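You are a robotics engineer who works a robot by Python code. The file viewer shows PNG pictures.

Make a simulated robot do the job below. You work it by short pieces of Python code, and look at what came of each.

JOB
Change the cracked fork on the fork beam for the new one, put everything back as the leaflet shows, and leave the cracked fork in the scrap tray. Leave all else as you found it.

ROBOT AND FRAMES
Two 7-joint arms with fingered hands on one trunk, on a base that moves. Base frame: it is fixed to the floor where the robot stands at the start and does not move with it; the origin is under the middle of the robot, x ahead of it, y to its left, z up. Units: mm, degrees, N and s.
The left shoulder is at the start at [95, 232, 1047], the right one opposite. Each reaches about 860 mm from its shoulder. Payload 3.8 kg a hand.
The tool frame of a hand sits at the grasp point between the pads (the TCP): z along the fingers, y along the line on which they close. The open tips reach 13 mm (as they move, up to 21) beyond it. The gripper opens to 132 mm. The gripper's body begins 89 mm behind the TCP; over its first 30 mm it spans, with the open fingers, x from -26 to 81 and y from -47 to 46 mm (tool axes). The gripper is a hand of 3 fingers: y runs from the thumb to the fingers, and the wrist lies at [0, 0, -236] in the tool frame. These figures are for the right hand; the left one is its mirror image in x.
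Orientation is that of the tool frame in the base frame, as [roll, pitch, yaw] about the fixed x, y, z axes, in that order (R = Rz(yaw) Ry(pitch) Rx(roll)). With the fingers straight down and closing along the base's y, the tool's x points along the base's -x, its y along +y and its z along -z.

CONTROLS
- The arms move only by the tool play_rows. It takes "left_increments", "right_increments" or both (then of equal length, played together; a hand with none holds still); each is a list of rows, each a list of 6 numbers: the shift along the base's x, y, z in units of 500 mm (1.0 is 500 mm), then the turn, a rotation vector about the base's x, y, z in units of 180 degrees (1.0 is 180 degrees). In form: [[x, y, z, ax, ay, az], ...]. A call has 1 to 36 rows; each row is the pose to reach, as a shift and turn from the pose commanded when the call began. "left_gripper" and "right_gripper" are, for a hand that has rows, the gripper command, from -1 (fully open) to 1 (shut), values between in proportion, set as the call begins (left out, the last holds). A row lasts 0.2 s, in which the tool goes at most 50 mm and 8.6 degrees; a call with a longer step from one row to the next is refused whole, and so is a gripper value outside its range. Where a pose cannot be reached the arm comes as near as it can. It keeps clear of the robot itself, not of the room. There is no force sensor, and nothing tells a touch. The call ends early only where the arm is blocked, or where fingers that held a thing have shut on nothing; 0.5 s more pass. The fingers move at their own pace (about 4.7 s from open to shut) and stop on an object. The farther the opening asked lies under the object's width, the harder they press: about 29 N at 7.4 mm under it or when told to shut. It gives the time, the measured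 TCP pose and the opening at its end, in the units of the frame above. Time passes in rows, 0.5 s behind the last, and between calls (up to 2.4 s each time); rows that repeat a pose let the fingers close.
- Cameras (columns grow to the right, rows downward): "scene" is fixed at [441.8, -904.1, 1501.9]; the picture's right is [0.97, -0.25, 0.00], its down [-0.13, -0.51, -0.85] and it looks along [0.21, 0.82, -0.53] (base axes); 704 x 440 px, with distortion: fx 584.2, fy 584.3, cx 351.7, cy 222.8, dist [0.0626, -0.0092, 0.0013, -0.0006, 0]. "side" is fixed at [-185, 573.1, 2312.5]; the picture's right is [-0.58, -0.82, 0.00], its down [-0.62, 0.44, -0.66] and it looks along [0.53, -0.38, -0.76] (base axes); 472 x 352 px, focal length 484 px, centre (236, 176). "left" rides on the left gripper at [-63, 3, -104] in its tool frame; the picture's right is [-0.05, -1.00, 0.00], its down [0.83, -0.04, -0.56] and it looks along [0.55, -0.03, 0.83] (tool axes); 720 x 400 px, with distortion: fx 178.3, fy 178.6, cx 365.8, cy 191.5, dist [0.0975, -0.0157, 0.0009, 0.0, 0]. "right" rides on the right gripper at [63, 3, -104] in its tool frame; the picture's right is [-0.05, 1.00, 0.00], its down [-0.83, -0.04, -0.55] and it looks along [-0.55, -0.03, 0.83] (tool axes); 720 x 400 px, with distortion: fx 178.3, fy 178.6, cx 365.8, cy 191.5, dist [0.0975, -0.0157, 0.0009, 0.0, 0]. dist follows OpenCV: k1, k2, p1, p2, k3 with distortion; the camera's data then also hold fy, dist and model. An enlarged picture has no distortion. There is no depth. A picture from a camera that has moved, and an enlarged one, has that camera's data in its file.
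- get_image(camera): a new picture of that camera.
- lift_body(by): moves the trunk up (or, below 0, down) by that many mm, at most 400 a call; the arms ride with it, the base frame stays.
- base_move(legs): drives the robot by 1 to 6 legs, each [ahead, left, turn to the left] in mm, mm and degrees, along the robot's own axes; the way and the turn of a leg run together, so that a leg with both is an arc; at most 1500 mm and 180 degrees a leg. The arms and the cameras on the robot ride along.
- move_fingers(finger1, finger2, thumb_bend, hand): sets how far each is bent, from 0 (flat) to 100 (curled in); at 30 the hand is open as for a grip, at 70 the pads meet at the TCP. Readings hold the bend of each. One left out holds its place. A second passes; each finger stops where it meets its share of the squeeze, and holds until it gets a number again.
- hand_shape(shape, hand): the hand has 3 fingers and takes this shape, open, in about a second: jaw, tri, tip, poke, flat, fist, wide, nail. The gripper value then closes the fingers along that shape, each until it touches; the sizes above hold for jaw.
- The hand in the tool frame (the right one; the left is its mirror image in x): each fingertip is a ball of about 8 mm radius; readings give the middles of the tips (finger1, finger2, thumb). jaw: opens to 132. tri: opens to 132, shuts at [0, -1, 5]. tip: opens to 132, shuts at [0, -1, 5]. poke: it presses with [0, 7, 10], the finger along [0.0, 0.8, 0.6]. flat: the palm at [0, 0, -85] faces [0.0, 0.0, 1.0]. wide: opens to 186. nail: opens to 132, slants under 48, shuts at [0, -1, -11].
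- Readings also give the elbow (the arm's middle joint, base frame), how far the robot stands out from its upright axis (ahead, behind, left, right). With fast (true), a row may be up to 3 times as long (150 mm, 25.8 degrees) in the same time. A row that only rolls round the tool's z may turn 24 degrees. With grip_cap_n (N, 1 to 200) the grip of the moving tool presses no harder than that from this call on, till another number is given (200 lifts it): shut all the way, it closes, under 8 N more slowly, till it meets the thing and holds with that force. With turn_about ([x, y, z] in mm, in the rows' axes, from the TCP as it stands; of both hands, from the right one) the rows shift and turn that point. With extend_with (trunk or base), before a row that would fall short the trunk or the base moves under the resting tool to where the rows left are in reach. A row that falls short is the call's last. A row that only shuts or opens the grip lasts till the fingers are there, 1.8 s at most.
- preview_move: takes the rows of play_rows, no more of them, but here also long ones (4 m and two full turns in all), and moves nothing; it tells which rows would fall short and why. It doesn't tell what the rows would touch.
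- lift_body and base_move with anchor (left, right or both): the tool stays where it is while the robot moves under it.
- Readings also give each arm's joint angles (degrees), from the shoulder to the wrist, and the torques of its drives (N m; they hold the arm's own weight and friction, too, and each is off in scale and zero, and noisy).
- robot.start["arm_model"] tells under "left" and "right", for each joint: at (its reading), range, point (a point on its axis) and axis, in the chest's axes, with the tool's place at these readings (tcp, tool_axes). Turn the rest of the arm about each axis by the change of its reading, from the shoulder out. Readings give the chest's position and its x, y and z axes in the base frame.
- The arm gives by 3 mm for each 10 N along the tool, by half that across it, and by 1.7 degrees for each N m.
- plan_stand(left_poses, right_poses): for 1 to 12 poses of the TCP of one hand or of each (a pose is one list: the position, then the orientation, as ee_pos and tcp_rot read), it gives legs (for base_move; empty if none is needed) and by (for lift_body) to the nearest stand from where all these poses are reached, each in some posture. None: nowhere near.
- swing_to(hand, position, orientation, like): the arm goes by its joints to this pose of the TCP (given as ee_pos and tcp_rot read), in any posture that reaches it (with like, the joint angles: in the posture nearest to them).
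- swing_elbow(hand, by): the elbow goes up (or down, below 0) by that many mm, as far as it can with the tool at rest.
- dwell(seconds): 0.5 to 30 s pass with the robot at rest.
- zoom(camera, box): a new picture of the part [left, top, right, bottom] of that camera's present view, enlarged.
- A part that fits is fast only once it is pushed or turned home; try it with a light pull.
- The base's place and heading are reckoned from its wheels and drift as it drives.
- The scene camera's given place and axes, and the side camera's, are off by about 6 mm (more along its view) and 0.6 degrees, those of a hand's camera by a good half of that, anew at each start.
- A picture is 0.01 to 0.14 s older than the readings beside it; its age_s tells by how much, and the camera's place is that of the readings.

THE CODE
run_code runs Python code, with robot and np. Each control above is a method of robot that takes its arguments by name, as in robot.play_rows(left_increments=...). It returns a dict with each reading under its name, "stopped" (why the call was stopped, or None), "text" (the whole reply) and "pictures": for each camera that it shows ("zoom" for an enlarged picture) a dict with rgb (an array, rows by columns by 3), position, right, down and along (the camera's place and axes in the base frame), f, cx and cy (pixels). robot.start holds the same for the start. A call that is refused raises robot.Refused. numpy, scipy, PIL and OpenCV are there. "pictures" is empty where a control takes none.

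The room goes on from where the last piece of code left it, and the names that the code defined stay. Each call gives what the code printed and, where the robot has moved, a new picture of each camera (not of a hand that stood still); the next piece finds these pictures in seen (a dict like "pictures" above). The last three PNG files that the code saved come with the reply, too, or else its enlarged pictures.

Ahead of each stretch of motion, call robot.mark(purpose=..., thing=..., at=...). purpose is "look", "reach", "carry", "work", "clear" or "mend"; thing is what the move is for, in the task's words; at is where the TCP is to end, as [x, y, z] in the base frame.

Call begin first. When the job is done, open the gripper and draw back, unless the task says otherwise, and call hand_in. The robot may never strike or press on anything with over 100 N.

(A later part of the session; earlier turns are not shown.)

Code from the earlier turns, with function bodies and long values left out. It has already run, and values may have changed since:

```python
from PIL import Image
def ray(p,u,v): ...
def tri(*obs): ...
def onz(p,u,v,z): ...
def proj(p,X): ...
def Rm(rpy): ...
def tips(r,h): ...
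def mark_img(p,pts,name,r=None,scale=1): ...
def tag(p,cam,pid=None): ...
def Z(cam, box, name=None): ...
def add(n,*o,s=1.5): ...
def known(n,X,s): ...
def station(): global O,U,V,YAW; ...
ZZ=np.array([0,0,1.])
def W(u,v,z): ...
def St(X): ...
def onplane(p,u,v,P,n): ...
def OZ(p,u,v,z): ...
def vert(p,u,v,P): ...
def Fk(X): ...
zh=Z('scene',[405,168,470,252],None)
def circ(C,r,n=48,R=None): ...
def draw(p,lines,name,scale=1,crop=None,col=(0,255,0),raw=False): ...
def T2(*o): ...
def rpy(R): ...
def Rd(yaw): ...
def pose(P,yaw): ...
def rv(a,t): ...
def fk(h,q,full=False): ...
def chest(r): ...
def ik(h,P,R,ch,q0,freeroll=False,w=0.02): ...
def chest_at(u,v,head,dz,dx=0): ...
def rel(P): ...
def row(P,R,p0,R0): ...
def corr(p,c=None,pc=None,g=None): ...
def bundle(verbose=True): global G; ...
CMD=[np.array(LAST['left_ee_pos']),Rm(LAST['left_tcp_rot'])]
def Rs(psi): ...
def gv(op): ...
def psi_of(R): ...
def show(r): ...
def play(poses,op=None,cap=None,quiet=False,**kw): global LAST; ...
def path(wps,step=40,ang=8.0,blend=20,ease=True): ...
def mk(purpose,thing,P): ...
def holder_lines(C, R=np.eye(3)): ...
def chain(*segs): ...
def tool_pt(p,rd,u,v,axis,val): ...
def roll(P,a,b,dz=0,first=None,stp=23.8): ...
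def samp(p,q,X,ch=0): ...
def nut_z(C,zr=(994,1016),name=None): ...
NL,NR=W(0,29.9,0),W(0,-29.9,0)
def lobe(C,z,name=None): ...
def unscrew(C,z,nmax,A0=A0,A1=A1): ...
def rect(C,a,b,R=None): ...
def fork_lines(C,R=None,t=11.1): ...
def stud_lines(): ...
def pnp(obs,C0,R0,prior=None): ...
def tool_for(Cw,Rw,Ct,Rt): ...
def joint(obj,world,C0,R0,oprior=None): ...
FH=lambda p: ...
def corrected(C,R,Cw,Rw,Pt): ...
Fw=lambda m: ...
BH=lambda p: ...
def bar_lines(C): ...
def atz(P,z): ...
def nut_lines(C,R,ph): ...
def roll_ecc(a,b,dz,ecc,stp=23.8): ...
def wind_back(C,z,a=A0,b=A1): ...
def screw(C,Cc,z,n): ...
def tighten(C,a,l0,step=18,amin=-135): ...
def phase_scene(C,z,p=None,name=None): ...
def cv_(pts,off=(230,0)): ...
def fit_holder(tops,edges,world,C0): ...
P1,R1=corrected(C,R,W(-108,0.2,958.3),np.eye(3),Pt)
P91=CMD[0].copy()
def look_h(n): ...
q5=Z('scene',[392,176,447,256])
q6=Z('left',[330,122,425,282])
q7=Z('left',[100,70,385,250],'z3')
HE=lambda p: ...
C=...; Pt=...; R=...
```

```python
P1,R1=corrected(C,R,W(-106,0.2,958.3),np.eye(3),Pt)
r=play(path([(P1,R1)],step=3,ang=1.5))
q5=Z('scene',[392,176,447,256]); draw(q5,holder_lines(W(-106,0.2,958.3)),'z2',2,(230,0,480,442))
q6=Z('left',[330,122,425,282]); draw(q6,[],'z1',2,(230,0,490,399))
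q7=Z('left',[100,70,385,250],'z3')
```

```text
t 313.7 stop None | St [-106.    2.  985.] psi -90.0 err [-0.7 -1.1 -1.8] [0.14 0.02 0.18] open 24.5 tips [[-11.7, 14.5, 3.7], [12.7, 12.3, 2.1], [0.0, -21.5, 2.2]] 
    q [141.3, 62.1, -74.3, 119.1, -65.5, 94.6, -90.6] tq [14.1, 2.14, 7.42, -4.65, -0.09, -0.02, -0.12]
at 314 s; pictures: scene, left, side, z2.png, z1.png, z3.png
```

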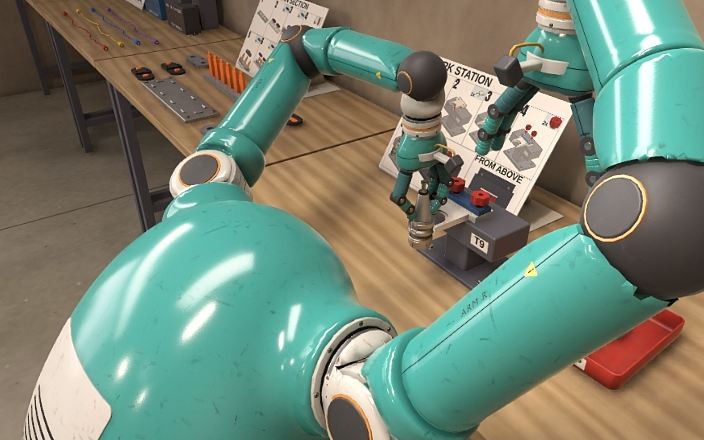

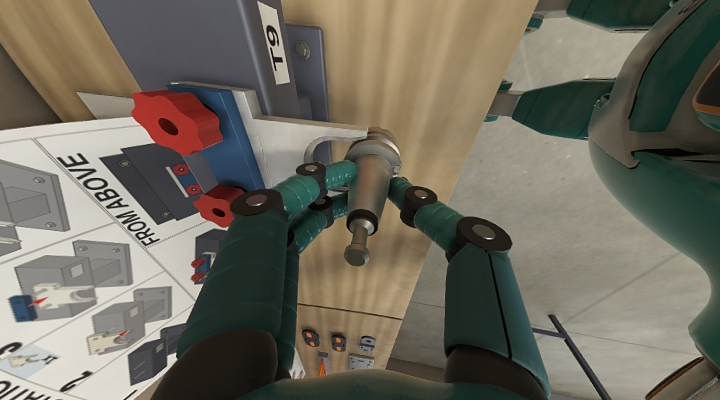

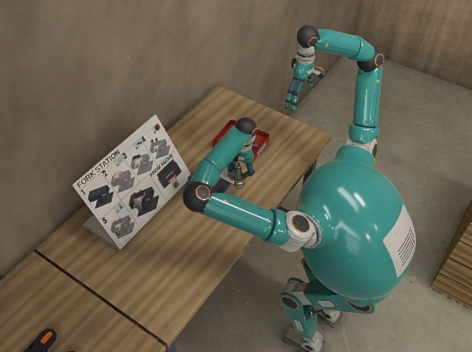

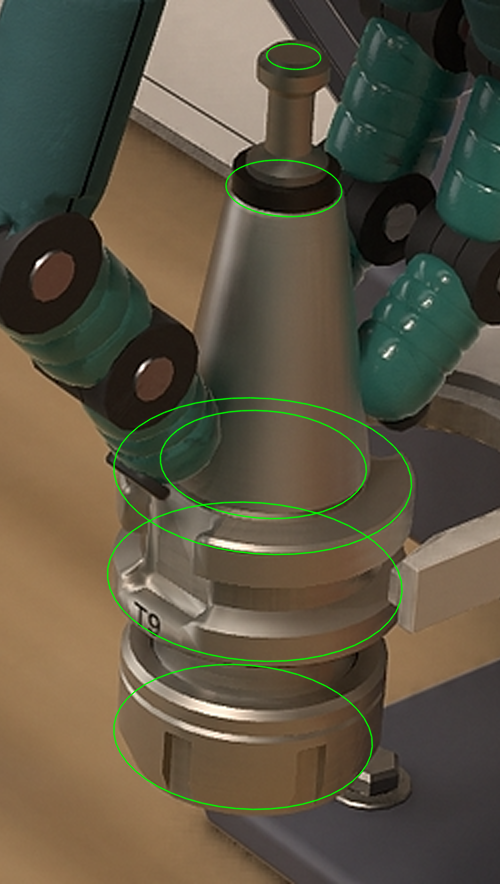

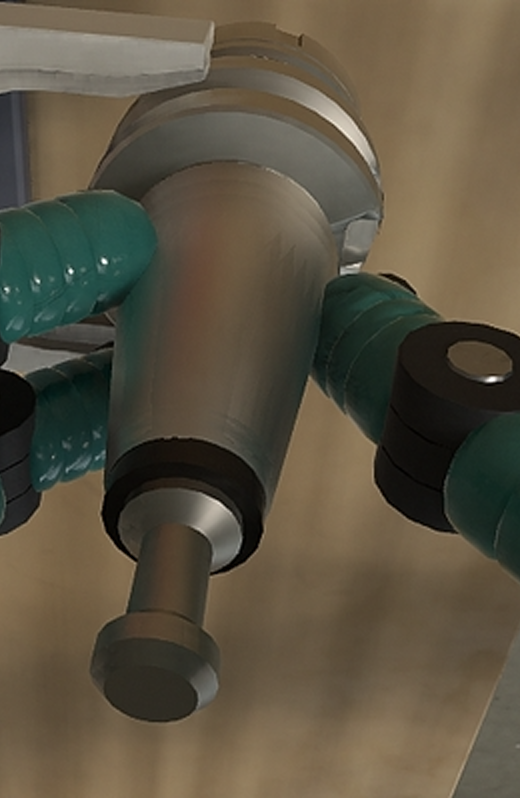

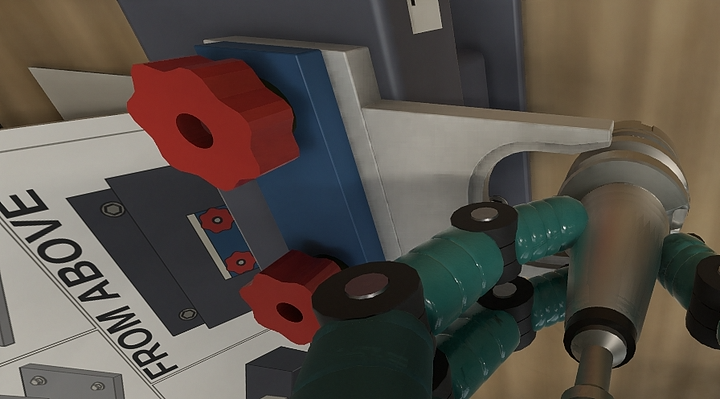

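```python
C,R,Pt=fit_holder([(q5,cv_([(294,55)])[0]),(q6,cv_([(151,691)])[0])],
 [(q5,0,cv_([(255,513),(290,514),(330,506),(360,487)])),(q5,1,cv_([(215,542),(275,552),(335,545),(385,522)])),(q5,2,cv_([(118,738),(148,785),(252,815),(318,804),(370,764)]))]+HE(q6),
 [(q7,W(0,-29.85,995.8),195,131),(q7,W(0,29.85,995.8),290,313),(q7,Fw((-21.8,-44.7,0)),343,52),(q7,Fw((-21.8,-29.1,0)),360,109)],W(-105,0,958))
dv=np.clip(0.2-St(C)[1],-1,1); dz=np.clip(958.4-C[2],-1,1); u0=St(C)[0]
mk('work','tool holder',W(-76,1.5,985))
PI=CMD[0]+dv*V+dz*ZZ
HU=lambda u,z=0:PI+(u-u0)*U+z*ZZ
r=play(path([(HU(u0+3),R1),(HU(-93),R1)],step=3.5,blend=1))
look_h('z1')
```

```text
groove [-1.057e+02  1.000e-01  9.584e+02] tilt about u,v [-0.17  0.07] tcp [-105.7    2.6  985.6] prof [[969.4, 16.1], [966.9, 22.3], [916.6, 20.1]] maxres 1.6
t 315.1 stop None | St [-92.3   3.9 986.7] psi -90.0 err [0.3 0.7 0. ] [0.14 0.02 0.18] open 24.5 tips [[-11.7, 14.5, 3.7], [12.7, 12.3, 2.1], [0.0, -21.5, 2.2]] 
    q [140.6, 61.8, -74.5, 116.6, -66.6, 95.3, -92.9] tq [14.03, 1.91, 7.44, -4.85, -0.07, -0.06, -0.19]
at 315 s; pictures: scene, left, side, z1.png
```

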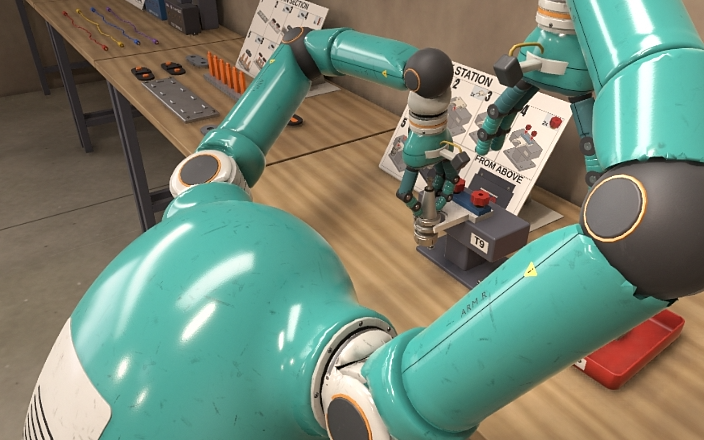

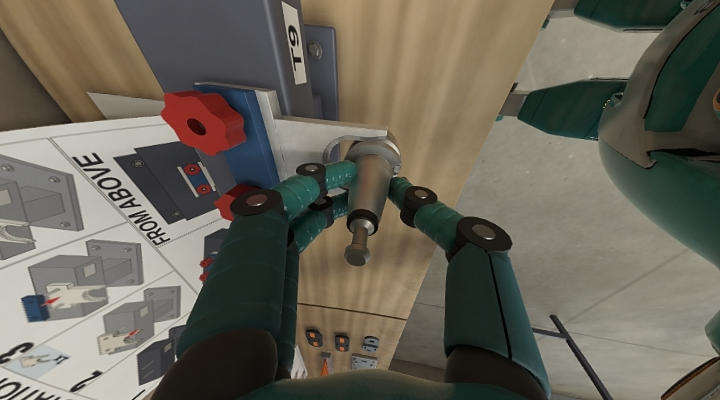

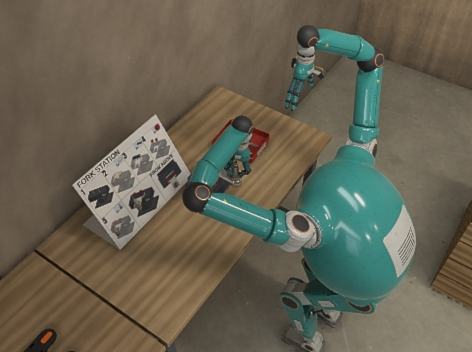

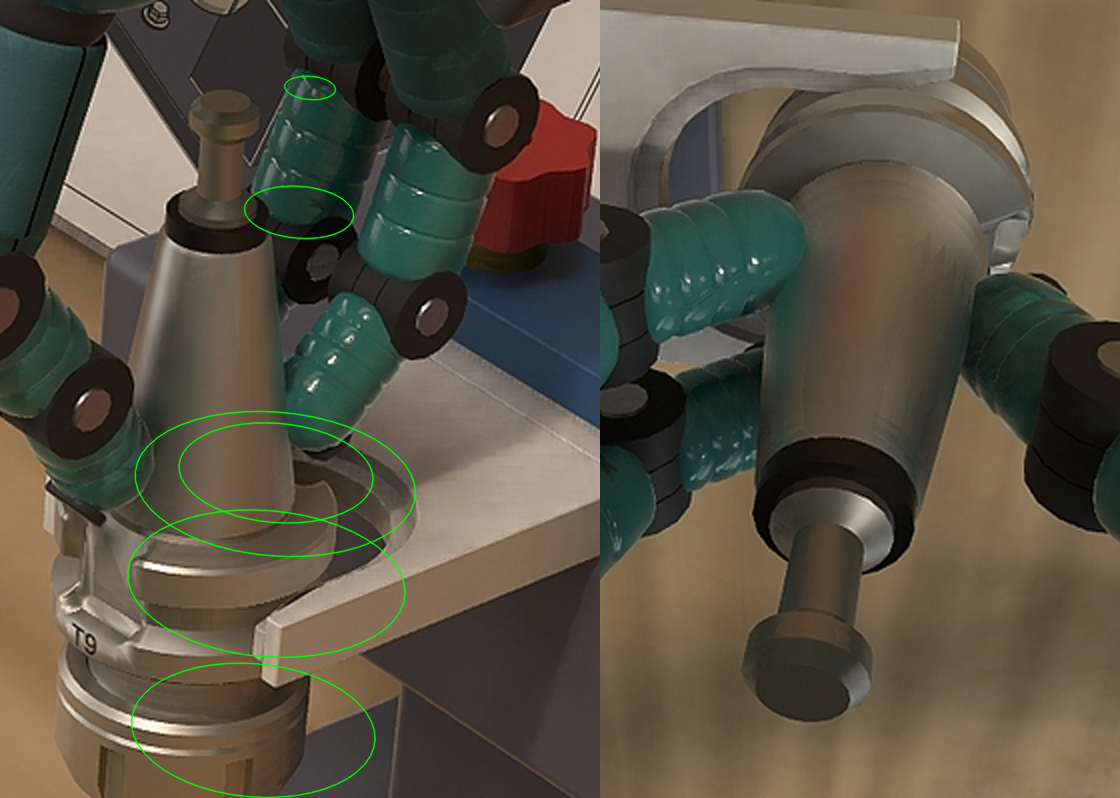

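```python
r=play(path([(HU(-84),R1)],step=3))
assert r['left_joint torques'][4]>-0.8
r=play(path([(HU(-67.5,-0.8),R1)],step=2.8))
look_h('z1')
r=play(path([(HU(-73.5,-0.8),R1)],step=3))
look_h('z2')
```

```text
t 316.3 stop None | St [-83.6   2.2 986. ] psi -90.0 err [ 0.  -1.  -0.7] [0.14 0.02 0.18] open 23.2 tips [[-11.7, 14.5, 3.7], [11.8, 10.8, 2.6], [-0.9, -21.7, 3.8]] 
    q [140.1, 61.4, -74.7, 115.0, -67.3, 95.6, -94.3] tq [14.73, 2.06, 7.59, -4.8, -0.08, -0.04, -0.19]
t 318.0 stop None | St [-72.7   2.9 986. ] psi -90.2 err [-5.6 -0.3  0.1] [ 0.16  0.55 -0.01] open 22.7 tips [[-11.9, 12.5, 3.3], [11.7, 9.4, 0.7], [-0.5, -23.1, 5.7]] 
    q [139.3, 60.5, -74.9, 112.0, -67.9, 96.3, -96.7] tq [14.52, 4.36, 7.46, -7.29, -2.7, -0.71, -0.19]
t 318.9 stop None | St [-72.2   1.3 986.5] psi -89.9 err [ 0.9 -1.9  0.6] [0.17 0.24 0.29] open 22.5 tips [[-11.9, 12.5, 3.3], [12.7, 10.4, 0.8], [0.0, -22.8, 3.8]] 
    q [139.4, 60.8, -74.7, 112.8, -68.0, 96.2, -96.0] tq [14.91, 3.04, 7.35, -4.61, -0.58, -0.28, -0.11]
at 319 s; pictures: scene, left, side, z1.png, z2.png
```

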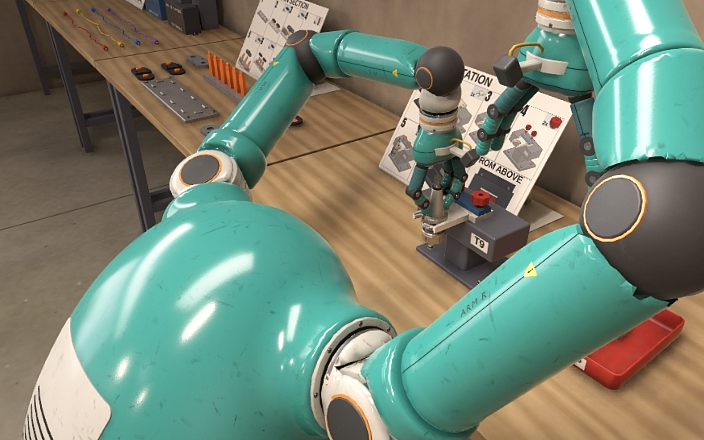

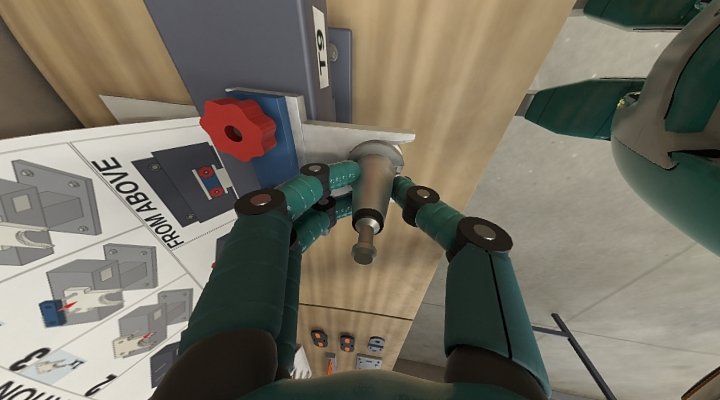

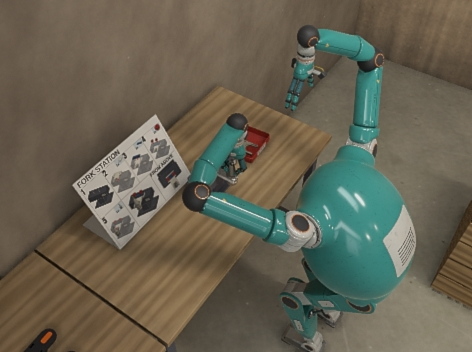

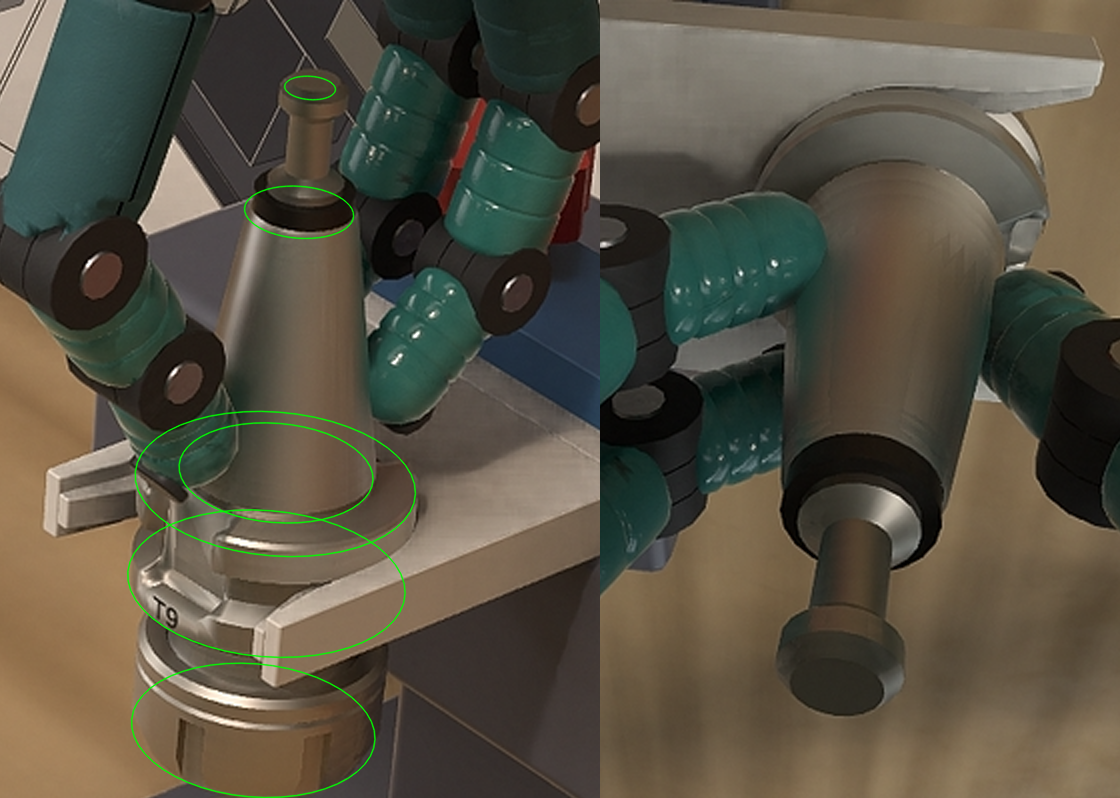

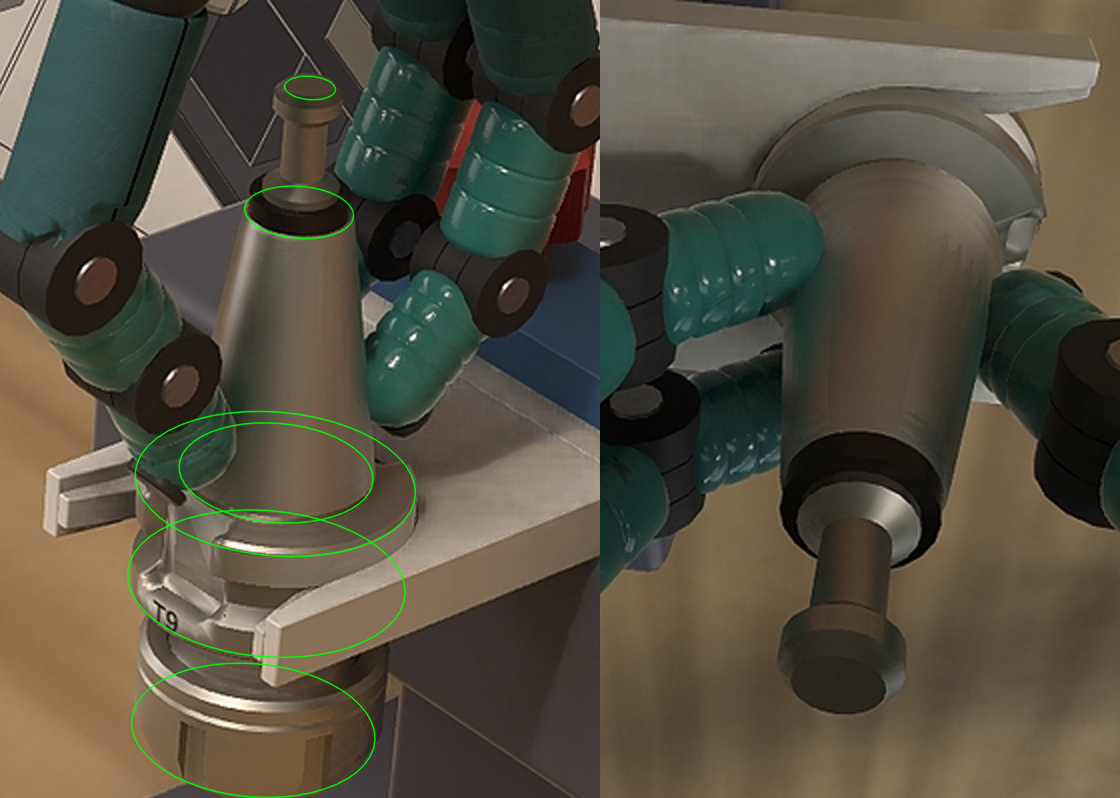

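```python
r=play(path([(HU(-76.2,-0.8),R1)],step=1.5))
look_h('z1')
```

```text
t 319.9 stop None | St [-75.6   2.9 986.6] psi -90.0 err [ 0.2 -0.3  0.7] [ 0.27 -0.04  0.18] open 22.4 tips [[-11.9, 12.5, 3.3], [12.4, 9.7, 2.4], [0.3, -22.4, 3.9]] 
    q [139.5, 60.9, -74.5, 113.4, -68.1, 96.1, -95.4] tq [14.51, 2.61, 7.19, -3.88, 0.18, -0.18, -0.1]
at 320 s; pictures: scene, side, z1.png
```

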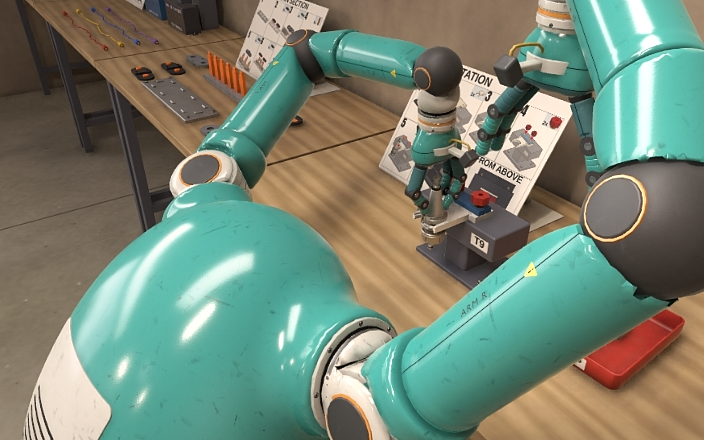

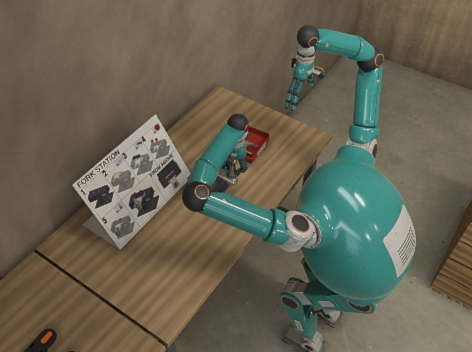

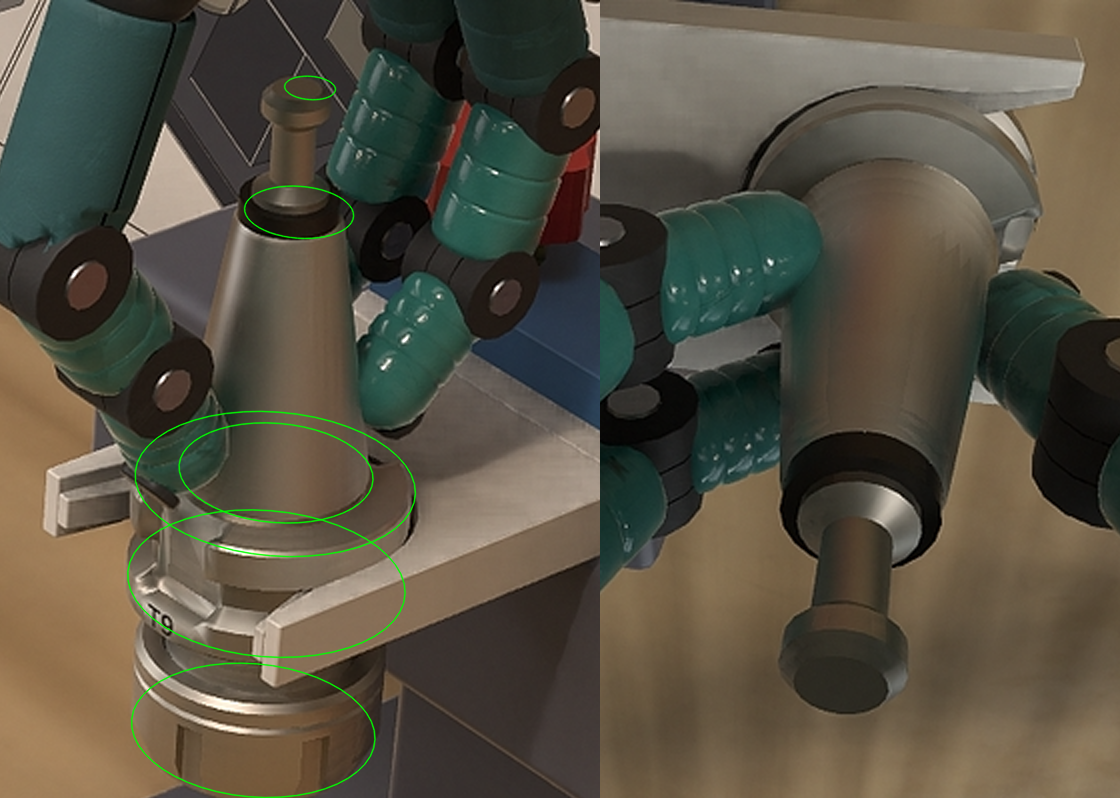

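```python
R2=rv(V,np.radians(0.8))@R1
r=play(path([(HU(-71.3,-1.6),R2)],step=2.5))
mk('clear','tool holder',W(-76,2,1075))
r=play([(CMD[0].copy(),R2)],op=50)
look_h('z1'); draw(zh,holder_lines(W(-75.5,0.3,958)),'z2',2,(200,0,500,442))
```

```text
t 320.8 stop None | St [-72.4   2.1 985.9] psi -90.1 err [-1.5 -1.1  0.8] [0.17 0.24 0.1 ] open 22.4 tips [[-11.9, 12.5, 3.3], [12.1, 10.2, 1.0], [0.3, -23.5, 3.8]] 
    q [139.1, 60.6, -74.6, 112.0, -67.6, 96.4, -96.6] tq [14.07, 2.99, 7.17, -5.83, -1.31, -0.2, -0.17]
t 322.0 stop None | St [-71.2   1.2 984. ] psi -89.9 err [-0.3 -2.  -1.1] [ 0.15 -0.3   0.29] open 50.5 tips [[-12.4, 32.3, 4.1], [12.0, 30.6, 4.9], [0.4, -35.9, 3.9]] 
    q [138.9, 60.6, -74.6, 112.1, -68.1, 96.2, -96.5] tq [13.05, 2.59, 6.21, -3.59, 0.09, -0.09, -0.16]
at 322 s; pictures: scene, left, side, z1.png, z2.png
```

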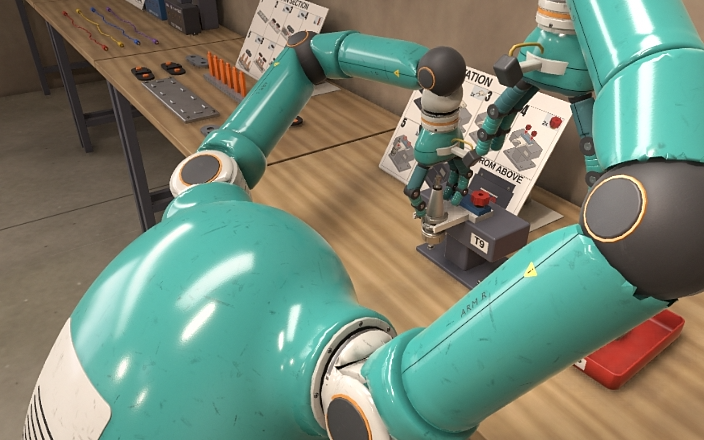

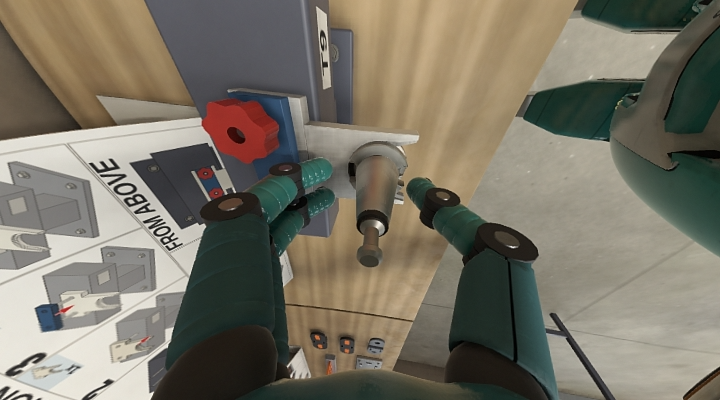

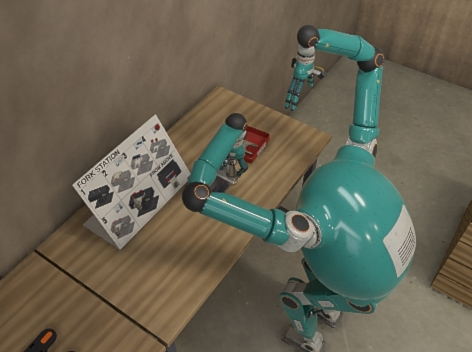

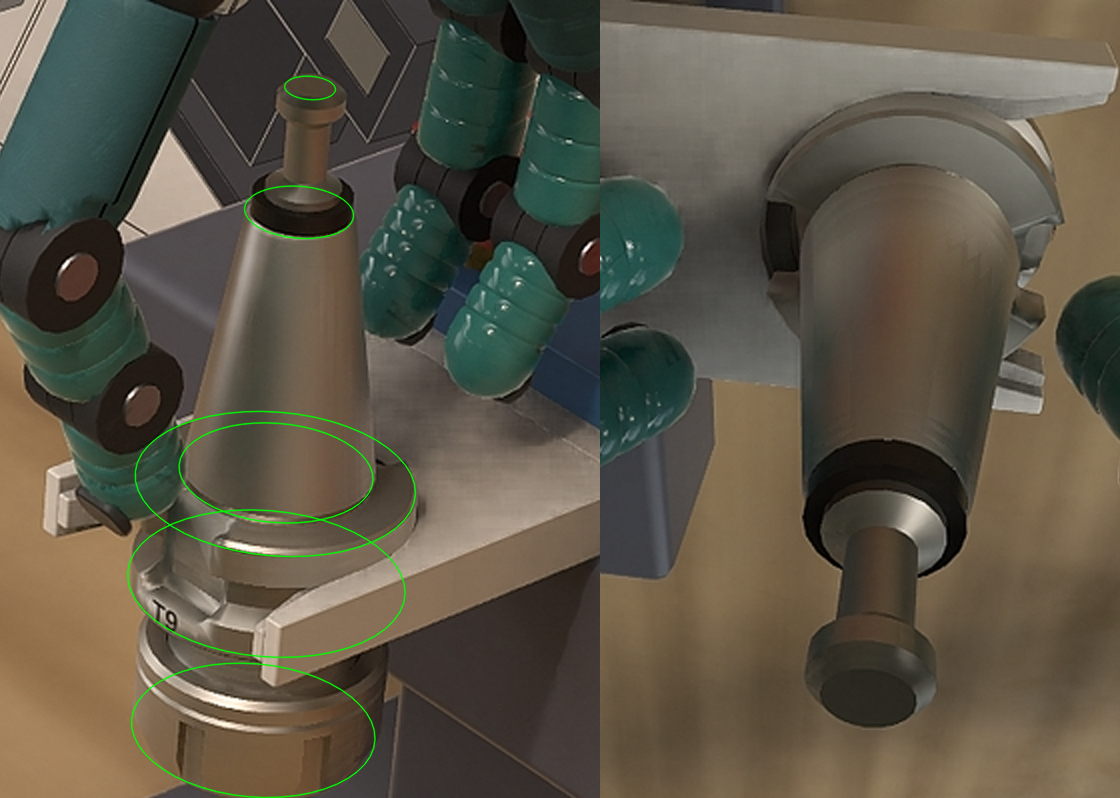

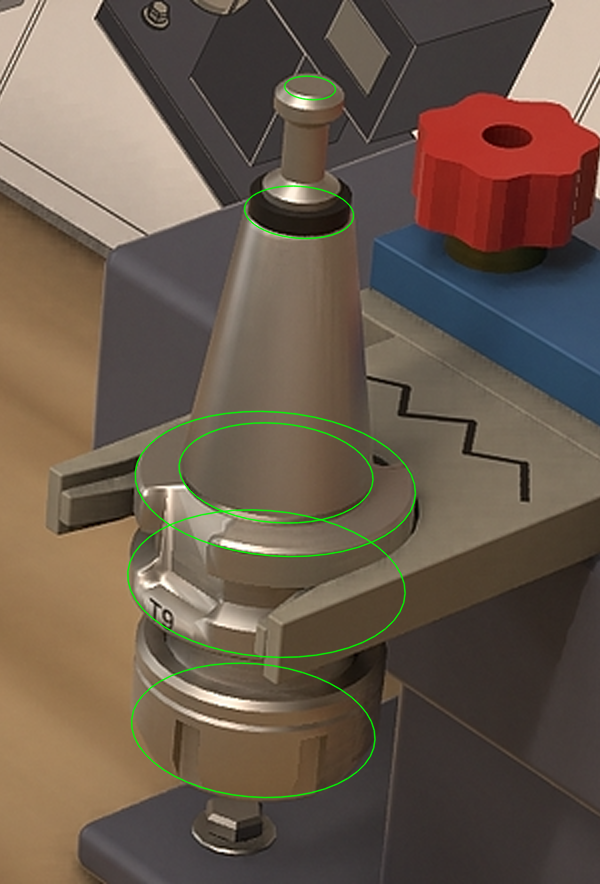

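```python
P=CMD[0].copy(); PE=W(-100,150,1110)
mk('clear','tool holder',PE)
r=play(path([(P+85*ZZ-3*U,Rs(-90)),(W(-80,25,1105),Rs(-90)),(PE,Rs(-90))],step=30,blend=15),op=132)
Z('scene',[400,160,550,305],'z1'); Z('left',[230,10,470,150],'z2'); Z('right',[320,135,430,235],'z3')
print(nut_z(NL,zr=(992,1002)),nut_z(NR,zr=(992,1002)),phase_scene(NL,995.65),phase_scene(NR,995.77))
```

```text
t 324.5 stop None | St [ -99.2  147.8 1109.4] psi -90.0 err [ 0.8 -2.2 -0.6] [ 0.39 -0.18 -0.04] open 132.1 tips [[-11.4, 74.2, 5.6], [11.9, 75.1, 4.5], [0.3, -74.7, 4.1]] 
    q [149.6, 81.3, -72.7, 103.6, -53.5, 115.1, -115.7] tq [10.45, -1.69, 5.21, -4.36, 0.17, -0.01, -0.12]
(995.64, -0.11, 102) (995.77, 0.06, 104) 26.5 38.5
at 324 s; pictures: scene, left, side, z1.png, z2.png, z3.png
```

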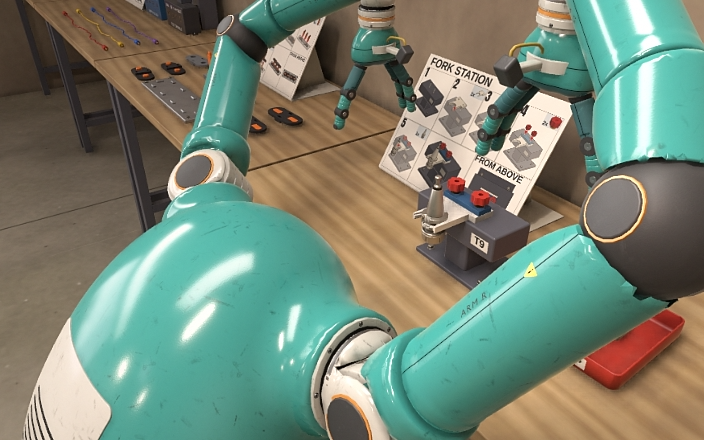

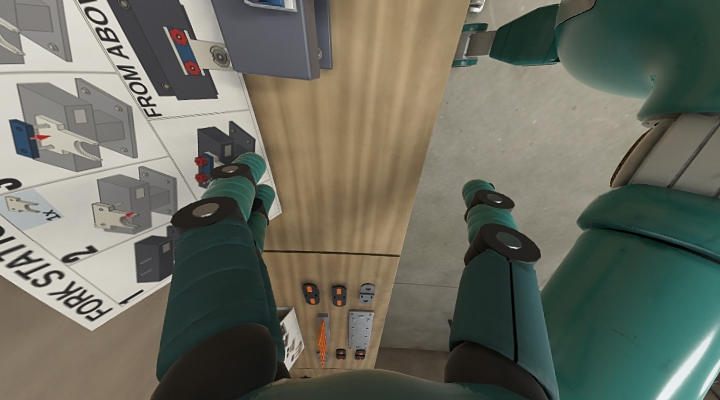

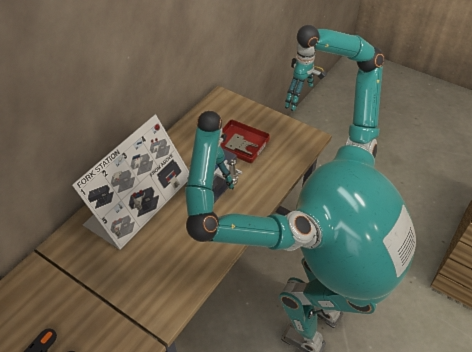

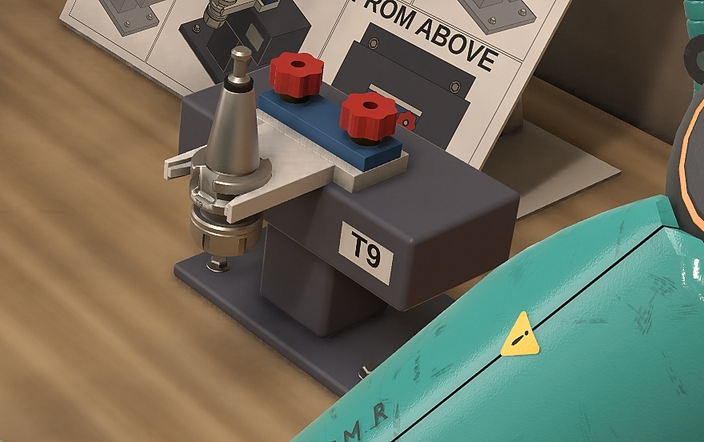

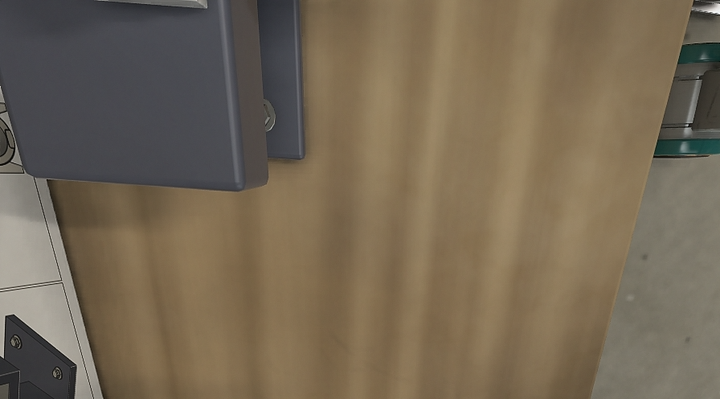

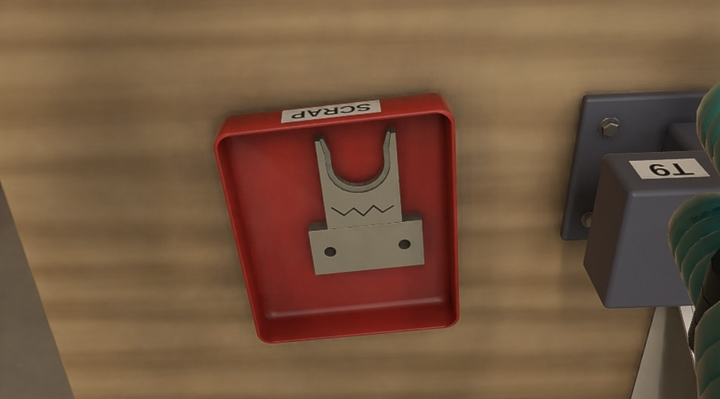

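Request:
hand_in()

```text
Handed in.
```

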